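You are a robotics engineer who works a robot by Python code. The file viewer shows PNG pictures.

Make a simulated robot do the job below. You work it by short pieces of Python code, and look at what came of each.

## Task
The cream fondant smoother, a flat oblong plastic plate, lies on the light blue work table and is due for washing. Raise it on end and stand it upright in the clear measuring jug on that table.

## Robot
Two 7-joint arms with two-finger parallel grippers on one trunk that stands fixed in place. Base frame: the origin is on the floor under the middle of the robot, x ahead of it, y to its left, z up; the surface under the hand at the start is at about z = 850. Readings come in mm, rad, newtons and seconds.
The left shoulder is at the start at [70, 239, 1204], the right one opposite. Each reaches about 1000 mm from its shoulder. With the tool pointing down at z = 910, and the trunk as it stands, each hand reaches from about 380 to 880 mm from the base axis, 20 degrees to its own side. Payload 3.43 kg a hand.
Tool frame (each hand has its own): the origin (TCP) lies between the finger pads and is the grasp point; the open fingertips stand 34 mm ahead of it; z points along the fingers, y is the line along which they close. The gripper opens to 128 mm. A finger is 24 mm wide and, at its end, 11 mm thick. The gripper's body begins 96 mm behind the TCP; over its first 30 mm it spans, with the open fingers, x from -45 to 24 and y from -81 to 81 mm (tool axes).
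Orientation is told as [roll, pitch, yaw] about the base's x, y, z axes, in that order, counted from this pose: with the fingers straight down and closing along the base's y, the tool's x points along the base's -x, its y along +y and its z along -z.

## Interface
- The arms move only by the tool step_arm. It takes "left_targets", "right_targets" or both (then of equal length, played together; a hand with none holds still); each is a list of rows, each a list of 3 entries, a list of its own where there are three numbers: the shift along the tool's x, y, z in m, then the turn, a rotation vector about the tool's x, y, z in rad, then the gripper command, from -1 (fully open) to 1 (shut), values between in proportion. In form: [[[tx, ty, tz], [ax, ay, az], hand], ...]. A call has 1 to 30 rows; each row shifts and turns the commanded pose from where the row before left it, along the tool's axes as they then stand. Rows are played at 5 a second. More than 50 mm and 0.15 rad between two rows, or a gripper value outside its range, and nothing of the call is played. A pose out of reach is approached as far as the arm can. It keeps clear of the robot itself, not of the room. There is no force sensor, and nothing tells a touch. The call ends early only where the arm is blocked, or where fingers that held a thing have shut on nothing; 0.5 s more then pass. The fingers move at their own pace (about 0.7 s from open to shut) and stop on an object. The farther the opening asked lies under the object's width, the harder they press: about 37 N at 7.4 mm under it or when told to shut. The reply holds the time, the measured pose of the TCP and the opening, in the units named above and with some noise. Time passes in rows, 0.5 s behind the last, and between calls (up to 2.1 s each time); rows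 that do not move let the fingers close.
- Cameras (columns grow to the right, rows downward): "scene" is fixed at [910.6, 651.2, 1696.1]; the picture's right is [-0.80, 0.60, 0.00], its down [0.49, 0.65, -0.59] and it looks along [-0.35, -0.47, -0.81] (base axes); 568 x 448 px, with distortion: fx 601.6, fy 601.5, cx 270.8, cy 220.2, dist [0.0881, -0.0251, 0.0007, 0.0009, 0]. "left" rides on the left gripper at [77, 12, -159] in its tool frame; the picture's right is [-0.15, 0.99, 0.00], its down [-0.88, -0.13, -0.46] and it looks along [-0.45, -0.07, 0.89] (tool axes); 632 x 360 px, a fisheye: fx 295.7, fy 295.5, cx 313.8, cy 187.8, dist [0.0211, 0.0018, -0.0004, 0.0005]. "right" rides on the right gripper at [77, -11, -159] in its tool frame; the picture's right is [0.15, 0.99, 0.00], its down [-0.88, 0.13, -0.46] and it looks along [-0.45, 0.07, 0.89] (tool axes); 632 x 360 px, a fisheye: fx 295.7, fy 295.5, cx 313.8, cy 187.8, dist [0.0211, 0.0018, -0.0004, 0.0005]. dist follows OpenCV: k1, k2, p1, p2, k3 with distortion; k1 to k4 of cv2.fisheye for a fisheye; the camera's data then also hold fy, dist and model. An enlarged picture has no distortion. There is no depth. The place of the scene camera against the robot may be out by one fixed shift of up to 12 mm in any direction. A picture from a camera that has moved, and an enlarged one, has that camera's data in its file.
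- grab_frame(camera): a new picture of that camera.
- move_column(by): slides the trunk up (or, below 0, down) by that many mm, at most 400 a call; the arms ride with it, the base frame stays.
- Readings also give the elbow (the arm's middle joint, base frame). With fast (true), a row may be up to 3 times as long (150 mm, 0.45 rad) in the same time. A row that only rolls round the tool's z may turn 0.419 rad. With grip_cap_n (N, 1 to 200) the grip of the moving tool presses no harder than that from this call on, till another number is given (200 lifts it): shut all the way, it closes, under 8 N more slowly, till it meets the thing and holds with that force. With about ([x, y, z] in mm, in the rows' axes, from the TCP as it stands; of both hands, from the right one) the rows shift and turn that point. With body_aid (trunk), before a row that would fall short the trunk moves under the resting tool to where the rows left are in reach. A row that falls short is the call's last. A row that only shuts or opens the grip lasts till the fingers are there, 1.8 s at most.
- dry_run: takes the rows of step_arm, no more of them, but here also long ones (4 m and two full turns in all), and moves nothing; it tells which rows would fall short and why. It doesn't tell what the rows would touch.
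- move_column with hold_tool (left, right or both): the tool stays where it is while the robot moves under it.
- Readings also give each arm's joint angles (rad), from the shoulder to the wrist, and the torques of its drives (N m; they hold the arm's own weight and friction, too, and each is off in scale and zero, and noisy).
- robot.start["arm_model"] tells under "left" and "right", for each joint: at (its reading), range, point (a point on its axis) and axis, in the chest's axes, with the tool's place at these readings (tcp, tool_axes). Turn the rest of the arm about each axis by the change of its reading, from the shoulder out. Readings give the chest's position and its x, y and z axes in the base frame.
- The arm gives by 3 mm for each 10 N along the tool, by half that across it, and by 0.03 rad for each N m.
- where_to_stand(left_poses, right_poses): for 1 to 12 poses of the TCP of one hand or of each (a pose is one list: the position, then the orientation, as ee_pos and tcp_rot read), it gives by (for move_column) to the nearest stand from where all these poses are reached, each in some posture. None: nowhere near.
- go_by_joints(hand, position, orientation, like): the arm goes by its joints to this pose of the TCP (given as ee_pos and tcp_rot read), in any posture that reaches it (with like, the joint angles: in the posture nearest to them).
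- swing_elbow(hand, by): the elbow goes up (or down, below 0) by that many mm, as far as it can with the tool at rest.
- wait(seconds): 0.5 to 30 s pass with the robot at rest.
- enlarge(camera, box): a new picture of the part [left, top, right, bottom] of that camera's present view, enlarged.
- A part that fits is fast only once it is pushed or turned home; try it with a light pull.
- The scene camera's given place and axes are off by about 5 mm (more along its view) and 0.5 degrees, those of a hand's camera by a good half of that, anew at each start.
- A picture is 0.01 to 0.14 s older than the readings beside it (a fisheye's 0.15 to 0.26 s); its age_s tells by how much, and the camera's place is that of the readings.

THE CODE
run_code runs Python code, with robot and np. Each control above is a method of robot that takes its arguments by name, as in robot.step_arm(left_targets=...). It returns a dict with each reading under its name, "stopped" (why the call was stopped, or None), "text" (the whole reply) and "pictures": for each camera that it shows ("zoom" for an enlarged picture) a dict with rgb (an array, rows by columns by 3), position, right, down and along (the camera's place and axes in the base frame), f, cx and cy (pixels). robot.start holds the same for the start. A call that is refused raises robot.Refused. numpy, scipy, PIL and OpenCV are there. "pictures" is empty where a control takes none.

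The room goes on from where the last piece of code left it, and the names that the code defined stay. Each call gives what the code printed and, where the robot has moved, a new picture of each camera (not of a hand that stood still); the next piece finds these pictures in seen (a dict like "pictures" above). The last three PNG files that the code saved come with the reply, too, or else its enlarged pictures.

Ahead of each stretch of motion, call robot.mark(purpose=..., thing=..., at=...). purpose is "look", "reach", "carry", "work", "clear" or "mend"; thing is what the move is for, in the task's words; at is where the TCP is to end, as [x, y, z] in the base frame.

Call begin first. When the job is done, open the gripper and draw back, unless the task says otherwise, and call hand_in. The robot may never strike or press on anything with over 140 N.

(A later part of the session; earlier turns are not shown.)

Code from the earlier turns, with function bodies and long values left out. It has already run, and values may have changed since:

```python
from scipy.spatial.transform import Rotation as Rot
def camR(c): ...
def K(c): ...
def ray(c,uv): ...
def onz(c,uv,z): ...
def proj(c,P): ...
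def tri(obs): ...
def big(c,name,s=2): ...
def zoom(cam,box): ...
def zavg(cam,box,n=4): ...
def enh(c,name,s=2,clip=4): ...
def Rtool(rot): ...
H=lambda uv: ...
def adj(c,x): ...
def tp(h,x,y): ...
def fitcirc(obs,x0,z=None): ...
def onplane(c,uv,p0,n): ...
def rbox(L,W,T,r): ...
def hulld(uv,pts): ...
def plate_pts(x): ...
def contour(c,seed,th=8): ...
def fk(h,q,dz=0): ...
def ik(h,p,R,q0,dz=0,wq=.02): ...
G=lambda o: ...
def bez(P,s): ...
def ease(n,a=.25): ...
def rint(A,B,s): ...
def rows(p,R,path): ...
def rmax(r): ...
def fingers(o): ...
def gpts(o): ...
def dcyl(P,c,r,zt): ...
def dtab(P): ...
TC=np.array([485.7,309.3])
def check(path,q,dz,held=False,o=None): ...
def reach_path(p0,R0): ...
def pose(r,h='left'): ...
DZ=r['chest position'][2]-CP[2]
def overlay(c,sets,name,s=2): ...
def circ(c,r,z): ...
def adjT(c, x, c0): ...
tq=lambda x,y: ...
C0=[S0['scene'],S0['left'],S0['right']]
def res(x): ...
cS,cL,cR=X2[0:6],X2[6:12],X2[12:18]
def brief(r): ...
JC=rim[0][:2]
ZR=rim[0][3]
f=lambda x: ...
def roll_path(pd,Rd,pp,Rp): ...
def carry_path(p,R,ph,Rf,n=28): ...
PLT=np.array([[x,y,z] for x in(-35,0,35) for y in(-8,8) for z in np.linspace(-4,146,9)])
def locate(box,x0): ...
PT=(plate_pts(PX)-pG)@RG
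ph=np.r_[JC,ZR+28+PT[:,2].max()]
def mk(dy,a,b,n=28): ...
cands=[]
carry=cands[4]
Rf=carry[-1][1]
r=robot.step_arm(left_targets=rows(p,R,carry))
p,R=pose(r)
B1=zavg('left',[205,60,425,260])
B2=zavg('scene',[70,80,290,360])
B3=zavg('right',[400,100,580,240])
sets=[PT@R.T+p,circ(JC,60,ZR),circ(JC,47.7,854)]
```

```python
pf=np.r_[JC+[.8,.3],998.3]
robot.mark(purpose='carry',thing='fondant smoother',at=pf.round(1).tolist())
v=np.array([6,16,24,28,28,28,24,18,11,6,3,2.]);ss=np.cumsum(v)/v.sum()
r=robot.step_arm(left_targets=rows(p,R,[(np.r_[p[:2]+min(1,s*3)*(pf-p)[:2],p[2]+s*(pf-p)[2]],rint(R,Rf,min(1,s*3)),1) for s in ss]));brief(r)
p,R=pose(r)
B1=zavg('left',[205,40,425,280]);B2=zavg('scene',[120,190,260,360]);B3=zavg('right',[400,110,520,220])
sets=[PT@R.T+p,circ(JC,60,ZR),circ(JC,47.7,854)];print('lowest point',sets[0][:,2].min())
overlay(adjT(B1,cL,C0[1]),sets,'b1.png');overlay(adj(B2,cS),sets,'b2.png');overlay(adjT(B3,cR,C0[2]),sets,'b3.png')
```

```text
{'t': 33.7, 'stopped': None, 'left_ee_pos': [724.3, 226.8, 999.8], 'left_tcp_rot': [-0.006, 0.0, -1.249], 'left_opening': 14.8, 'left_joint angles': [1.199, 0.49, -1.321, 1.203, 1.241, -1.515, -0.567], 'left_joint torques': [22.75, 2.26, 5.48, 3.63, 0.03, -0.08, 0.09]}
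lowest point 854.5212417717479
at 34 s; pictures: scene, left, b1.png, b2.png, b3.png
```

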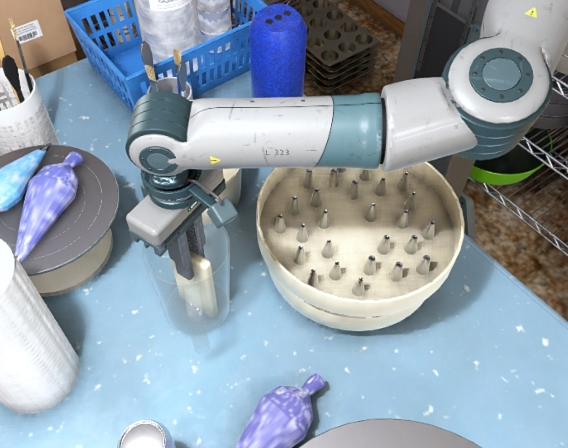

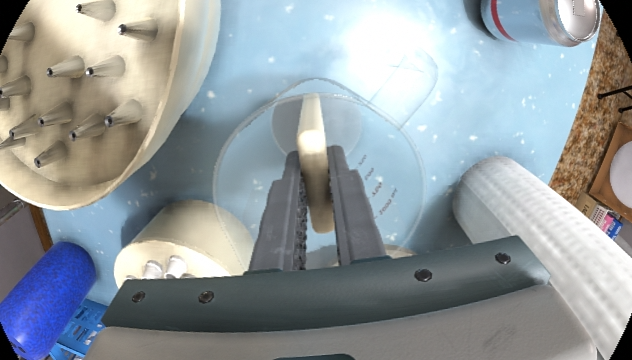

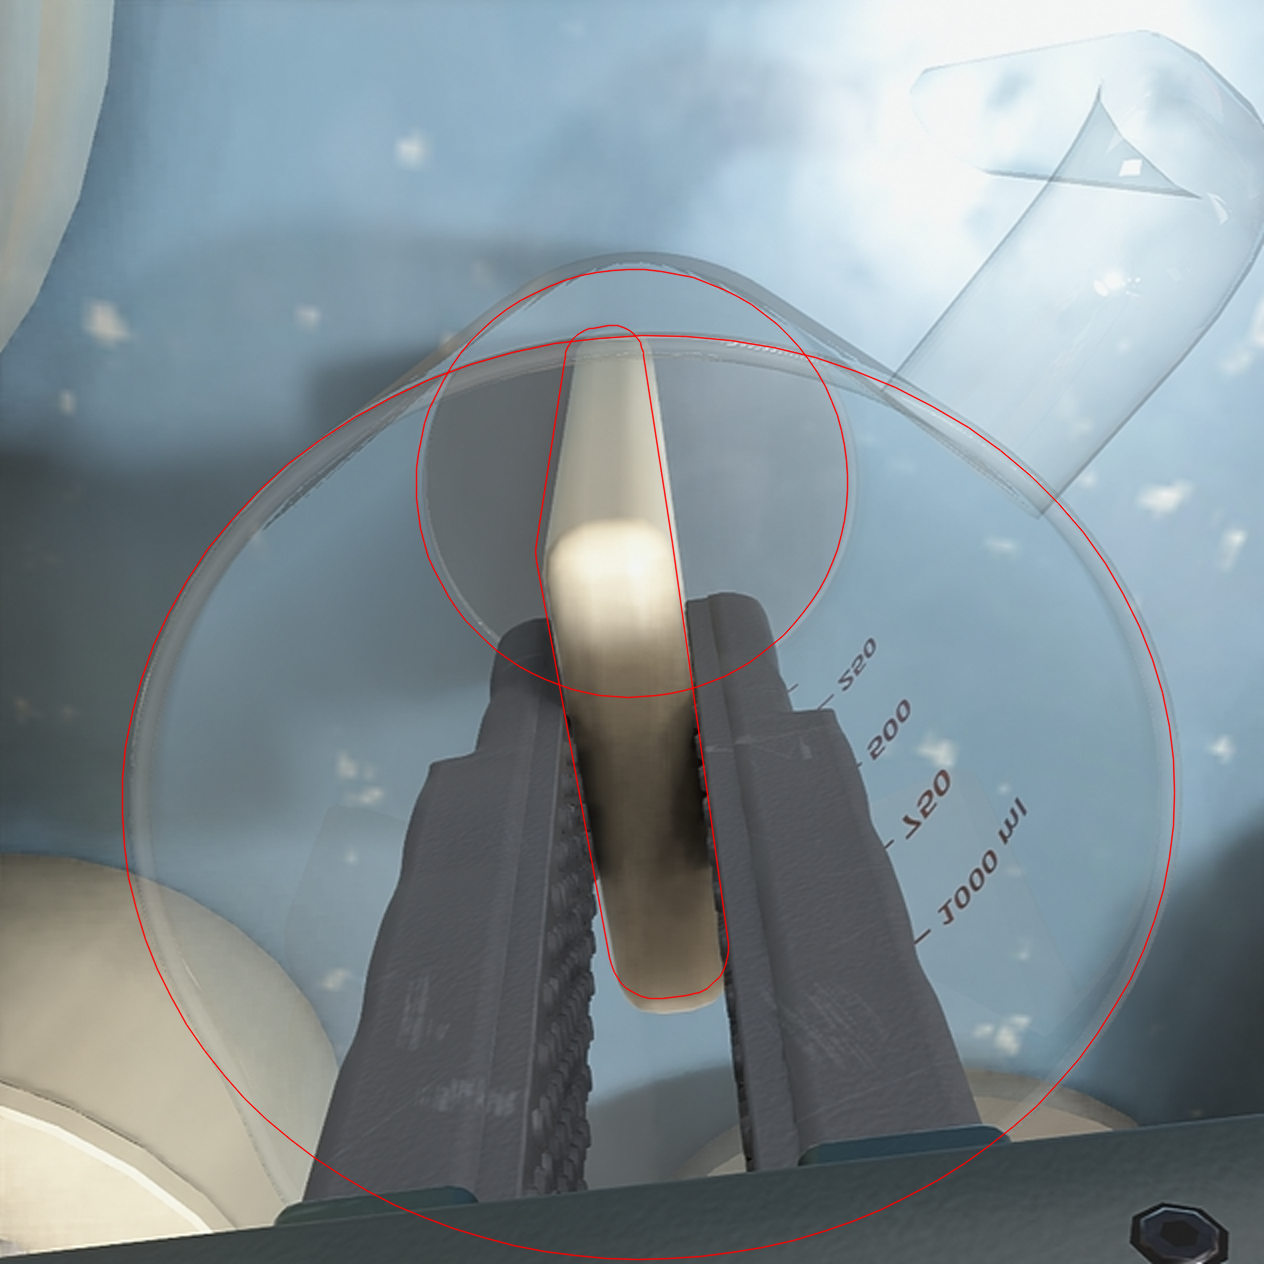

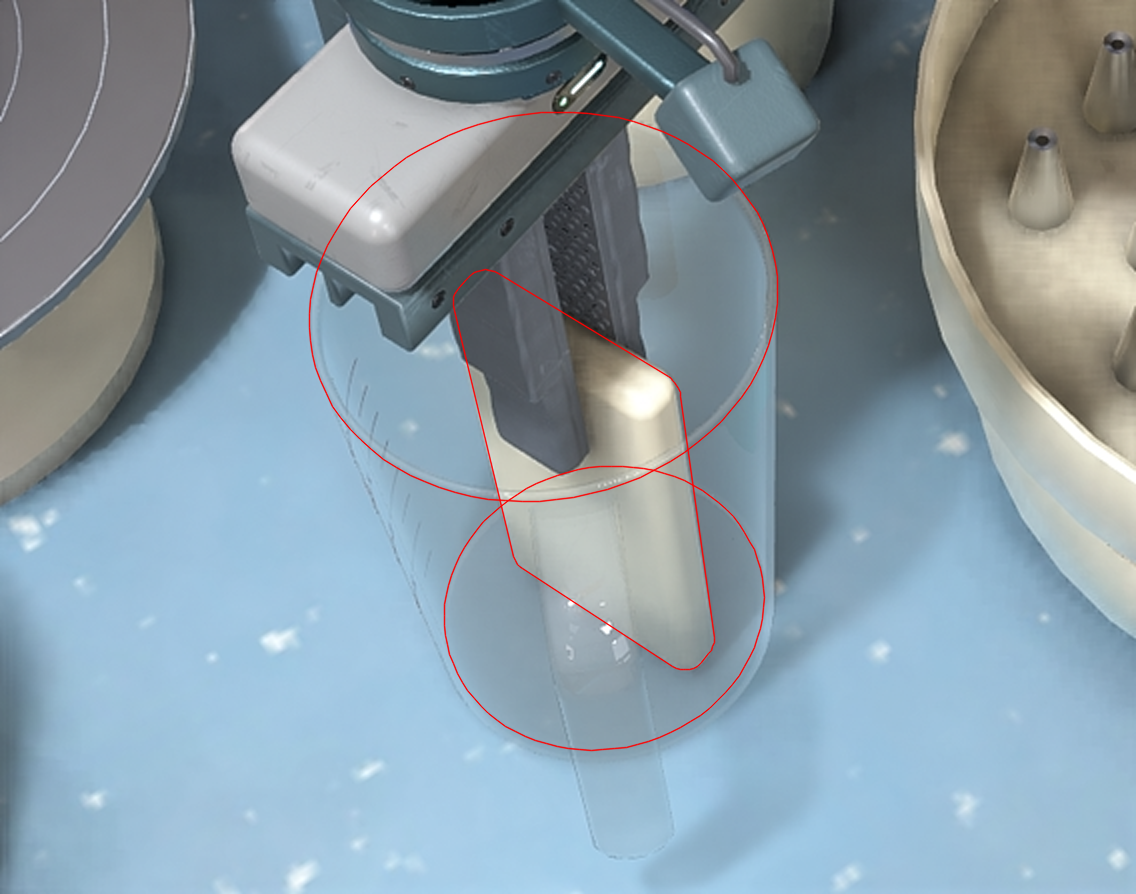

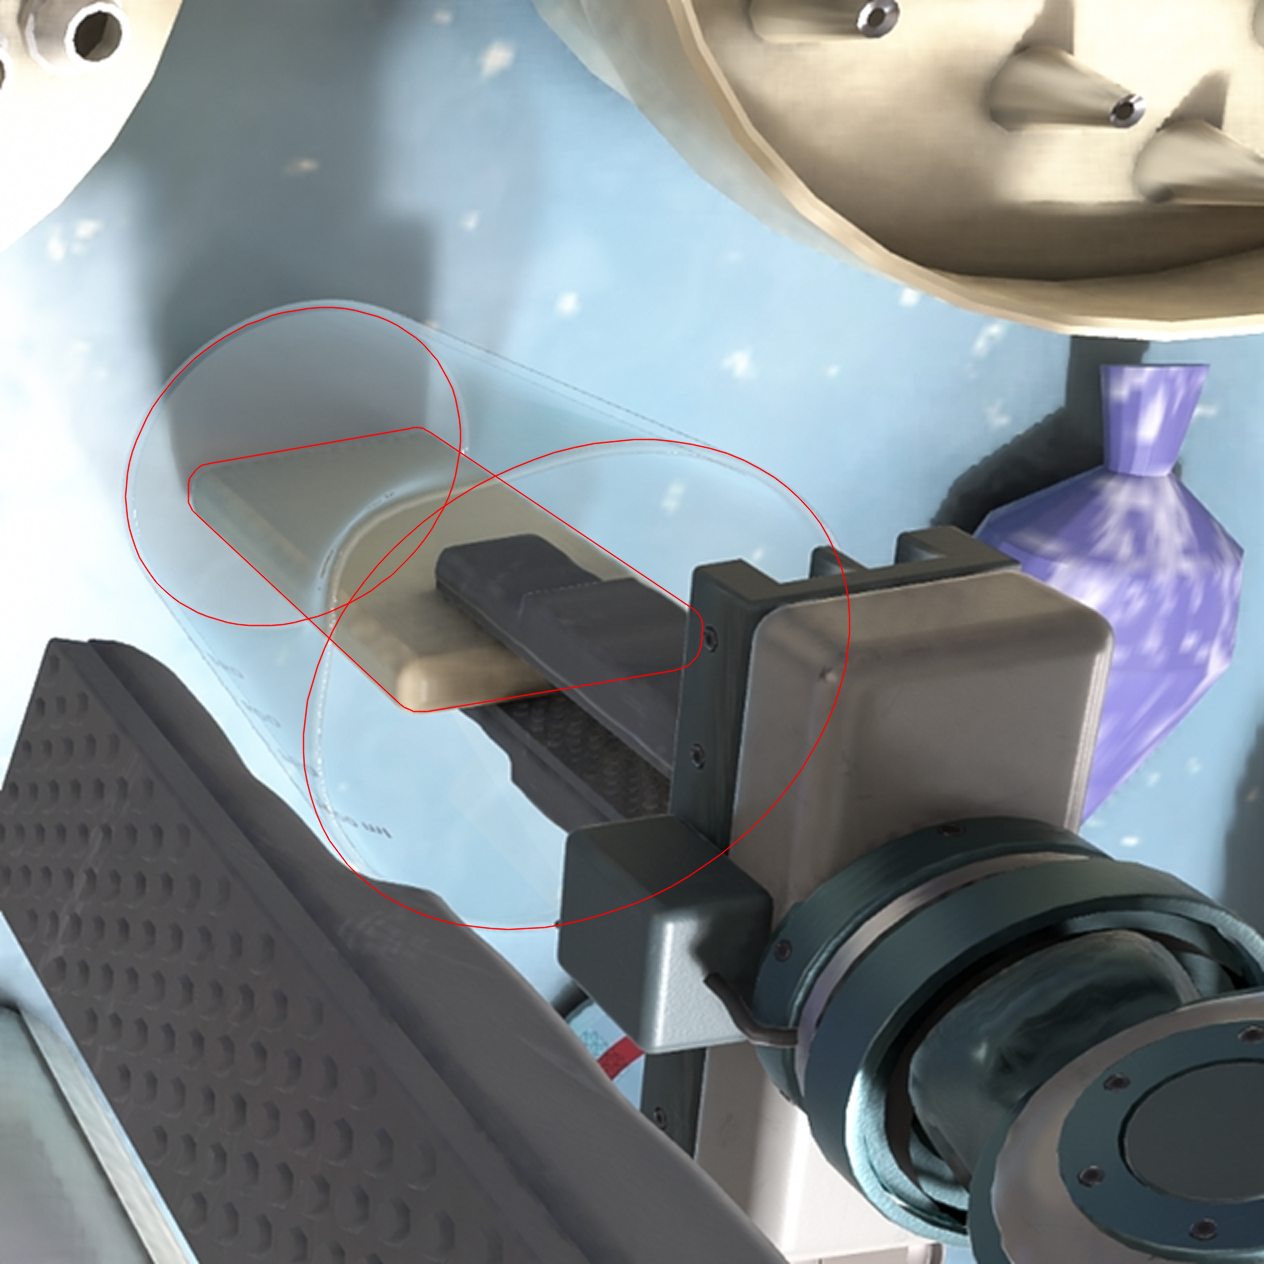

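```python
gs=[robot.grab_frame(camera='left') for _ in range(12)];print(gs[0].keys())
cp=np.mean([g['pictures']['left']['position'] for g in gs],0);cr=np.mean([camR(g['pictures']['left']) for g in gs],0)
print(np.std([g['pictures']['left']['position'] for g in gs],0))
print('tcp',cp-R@[77,12,-159])
qh=[1.447, 0.529, -1.25, 1.323, 1.391, -1.78, -0.496];qn=r['left_joint angles'];qg=[0.002, 1.072, -1.768, 1.52, -1.494, -1.799, 1.133]
print(fk('left',qh,DZ)[0],fk('left',qn,DZ)[0],'commanded drop',1194.1-998.3,fk('left',qn,DZ)[1][:,2],R[:,2])
```

```text
dict_keys(['stopped', 'text', 'taken', 'pictures'])
[0. 0. 0.]
tcp [ 723.964  225.056 1000.175]
[ 719.921  225.695 1197.537] [ 720.419  226.455 1002.065] commanded drop 195.79999999999995 [ 0.001  0.    -1.   ] [-0.006 -0.002 -1.   ]
at 34 s; pictures: none, as the robot has not moved
```

```python
ps_=p-[0,0,1.5]
robot.mark(purpose='carry',thing='fondant smoother',at=ps_.round(1).tolist())
r=robot.step_arm(left_targets=rows(p,R,[(ps_,R,1)]));brief(r)
p,R=pose(r);pe=p+[-25,25,160]
robot.mark(purpose='clear',thing='fondant smoother',at=pe.round(1).tolist())
up=[(p+d,R,G(o)) for d,o in (([0,0,5],38),([0,0,18],38),([0,0,38],38),([0,0,62],38),([-2,2,88],50),([-8,8,114],80),([-16,16,137],110),([-22,22,153],128),([-25,25,160],128))]
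r=robot.step_arm(left_targets=[[[0,0,0],[0,0,0],G(20)],[[0,0,0],[0,0,0],G(38)]]+rows(p,R,up));brief(r)
B1=zavg('left',[225,40,425,240]);B2=zavg('scene',[120,190,260,360]);B3=zavg('right',[400,110,520,220])
sets=[PT@R.T+p,circ(JC,60,ZR),circ(JC,47.7,854)]
overlay(adjT(B1,cL,C0[1]),sets,'b1.png');overlay(adj(B2,cS),sets,'b2.png');overlay(adjT(B3,cR,C0[2]),sets,'b3.png')
```

```text
{'t': 34.1, 'stopped': None, 'left_ee_pos': [724.6, 226.7, 999.8], 'left_tcp_rot': [-0.006, 0.0, -1.249], 'left_opening': 14.8, 'left_joint angles': [1.199, 0.489, -1.321, 1.199, 1.241, -1.515, -0.567], 'left_joint torques': [22.14, 2.19, 5.28, 3.38, 0.08, 0.01, 0.01]}
{'t': 37.3, 'stopped': None, 'left_ee_pos': [700.7, 252.6, 1156.6], 'left_tcp_rot': [-0.006, 0.002, -1.248], 'left_opening': 127.8, 'left_joint angles': [1.37, 0.611, -1.243, 1.429, 1.374, -1.758, -0.471], 'left_joint torques': [22.98, 1.98, 6.15, 2.32, 0.23, -0.25, 0.01]}
at 37 s; pictures: scene, left, b1.png, b2.png, b3.png
```

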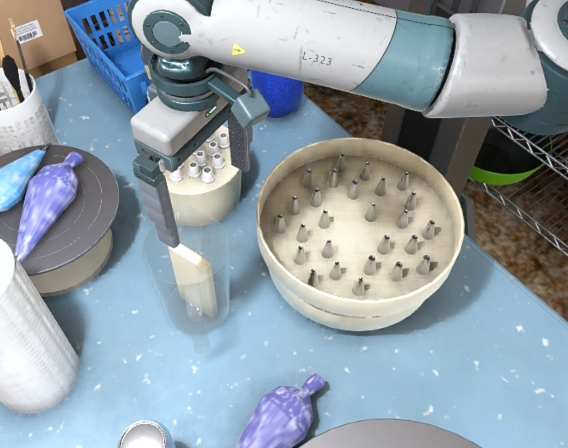

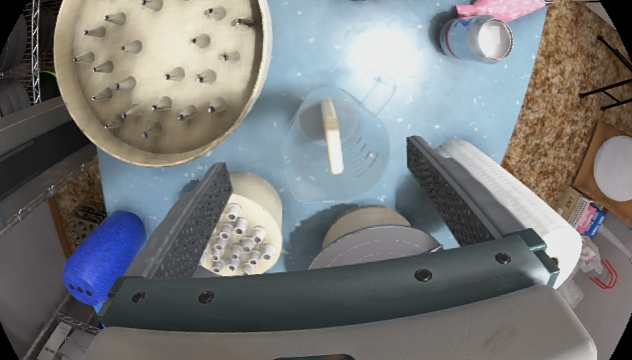

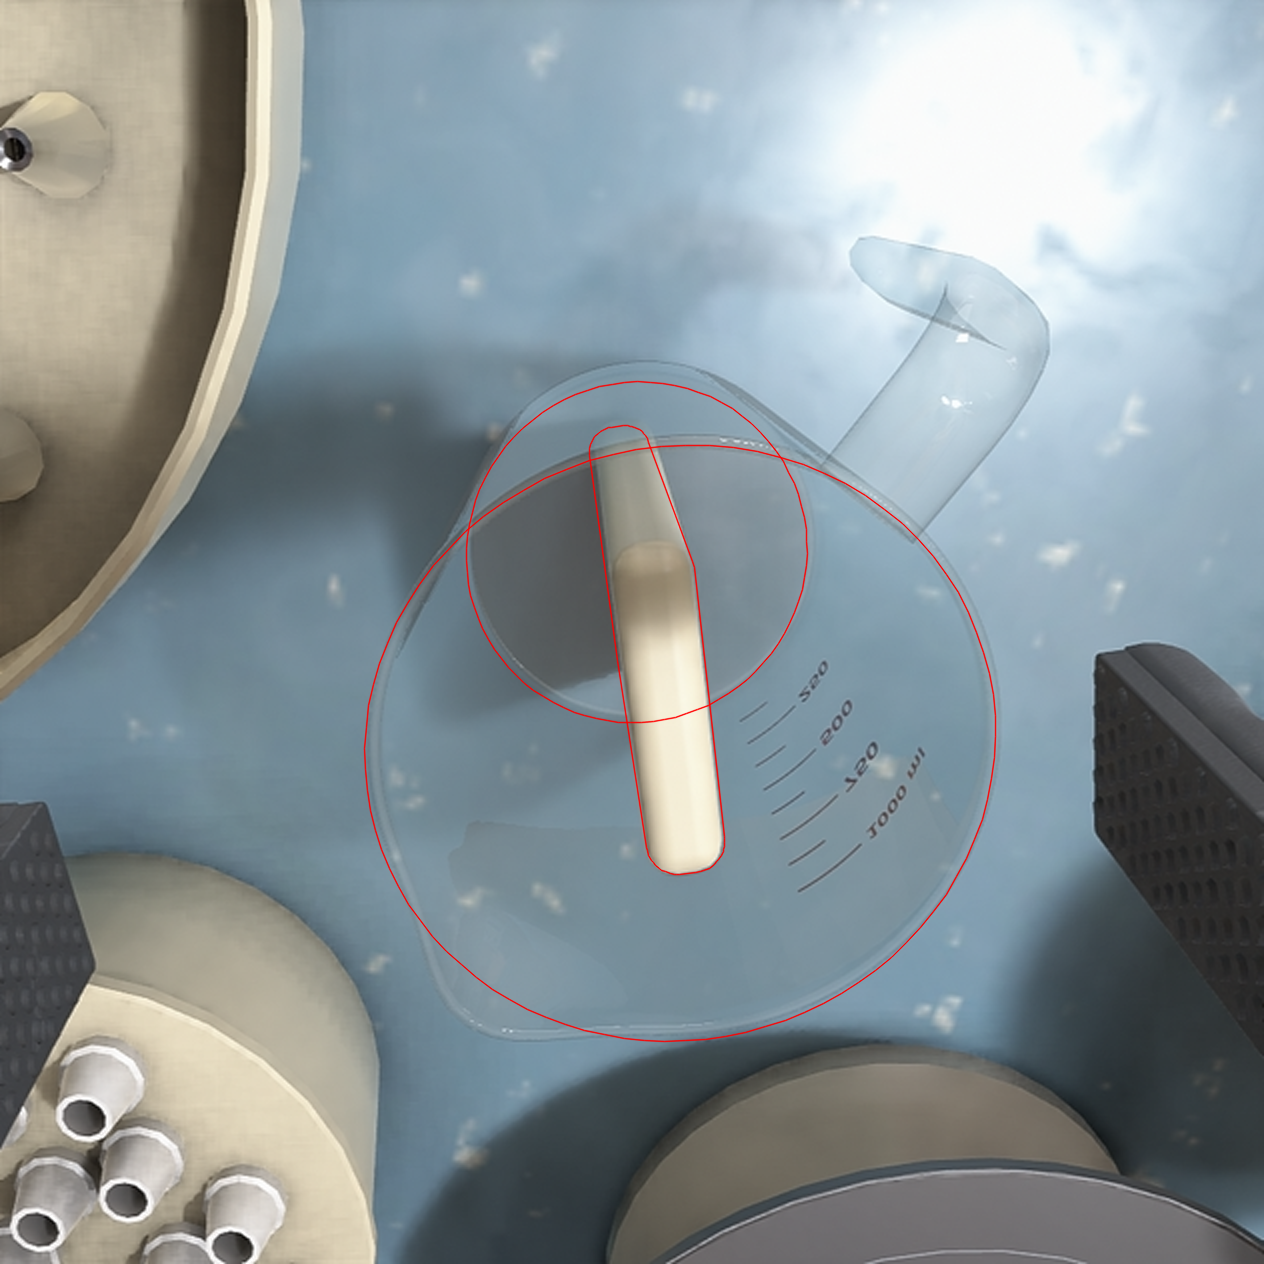

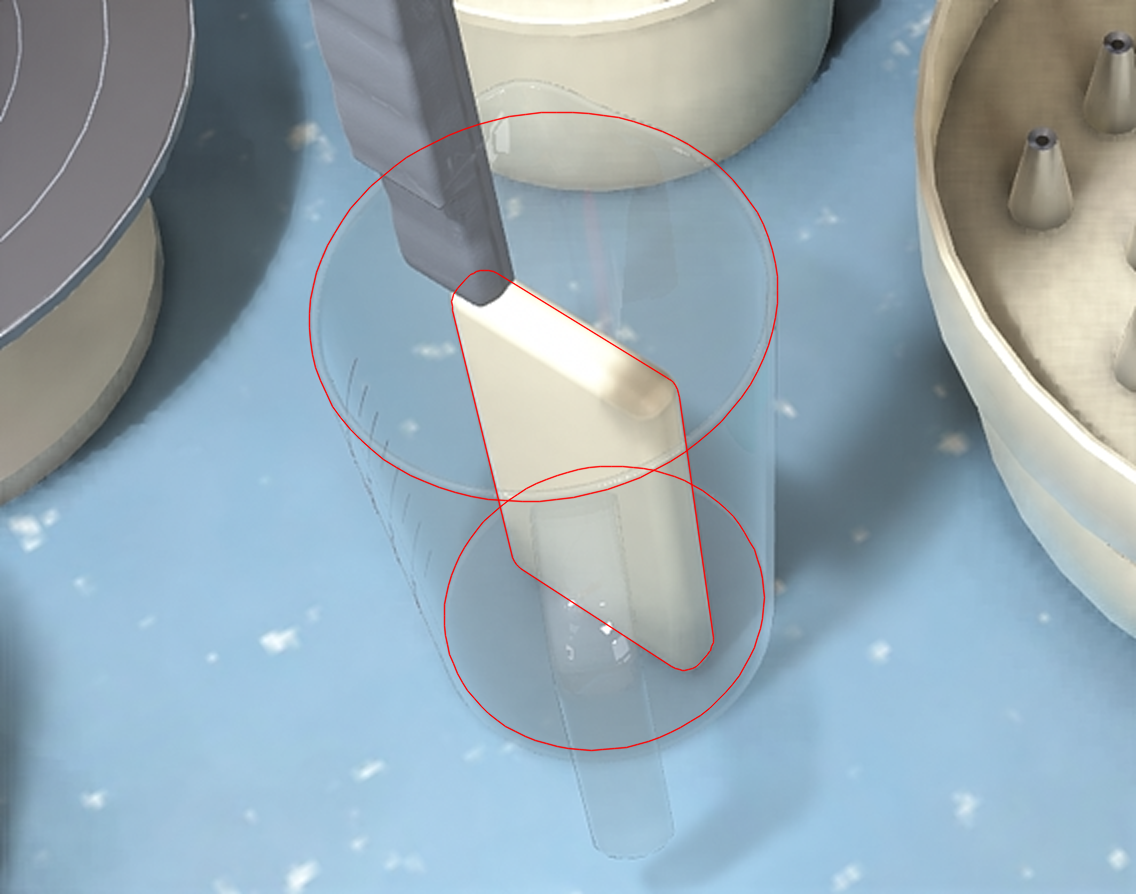

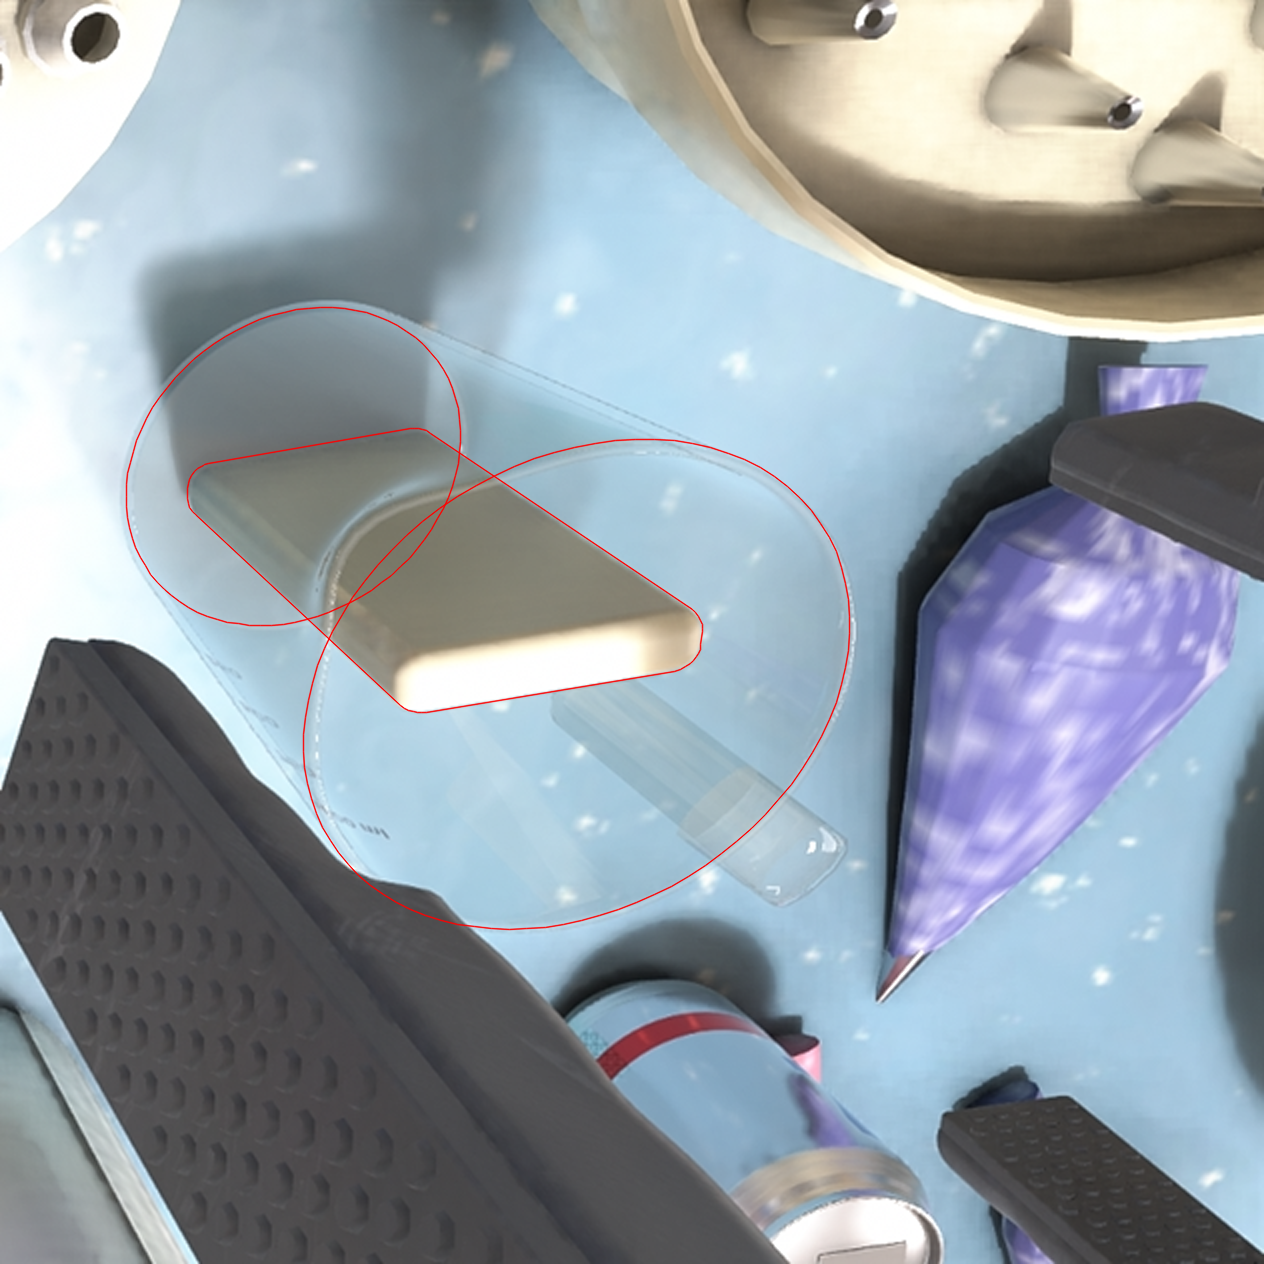

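Request:
hand_in()

```text
Handed in.
```

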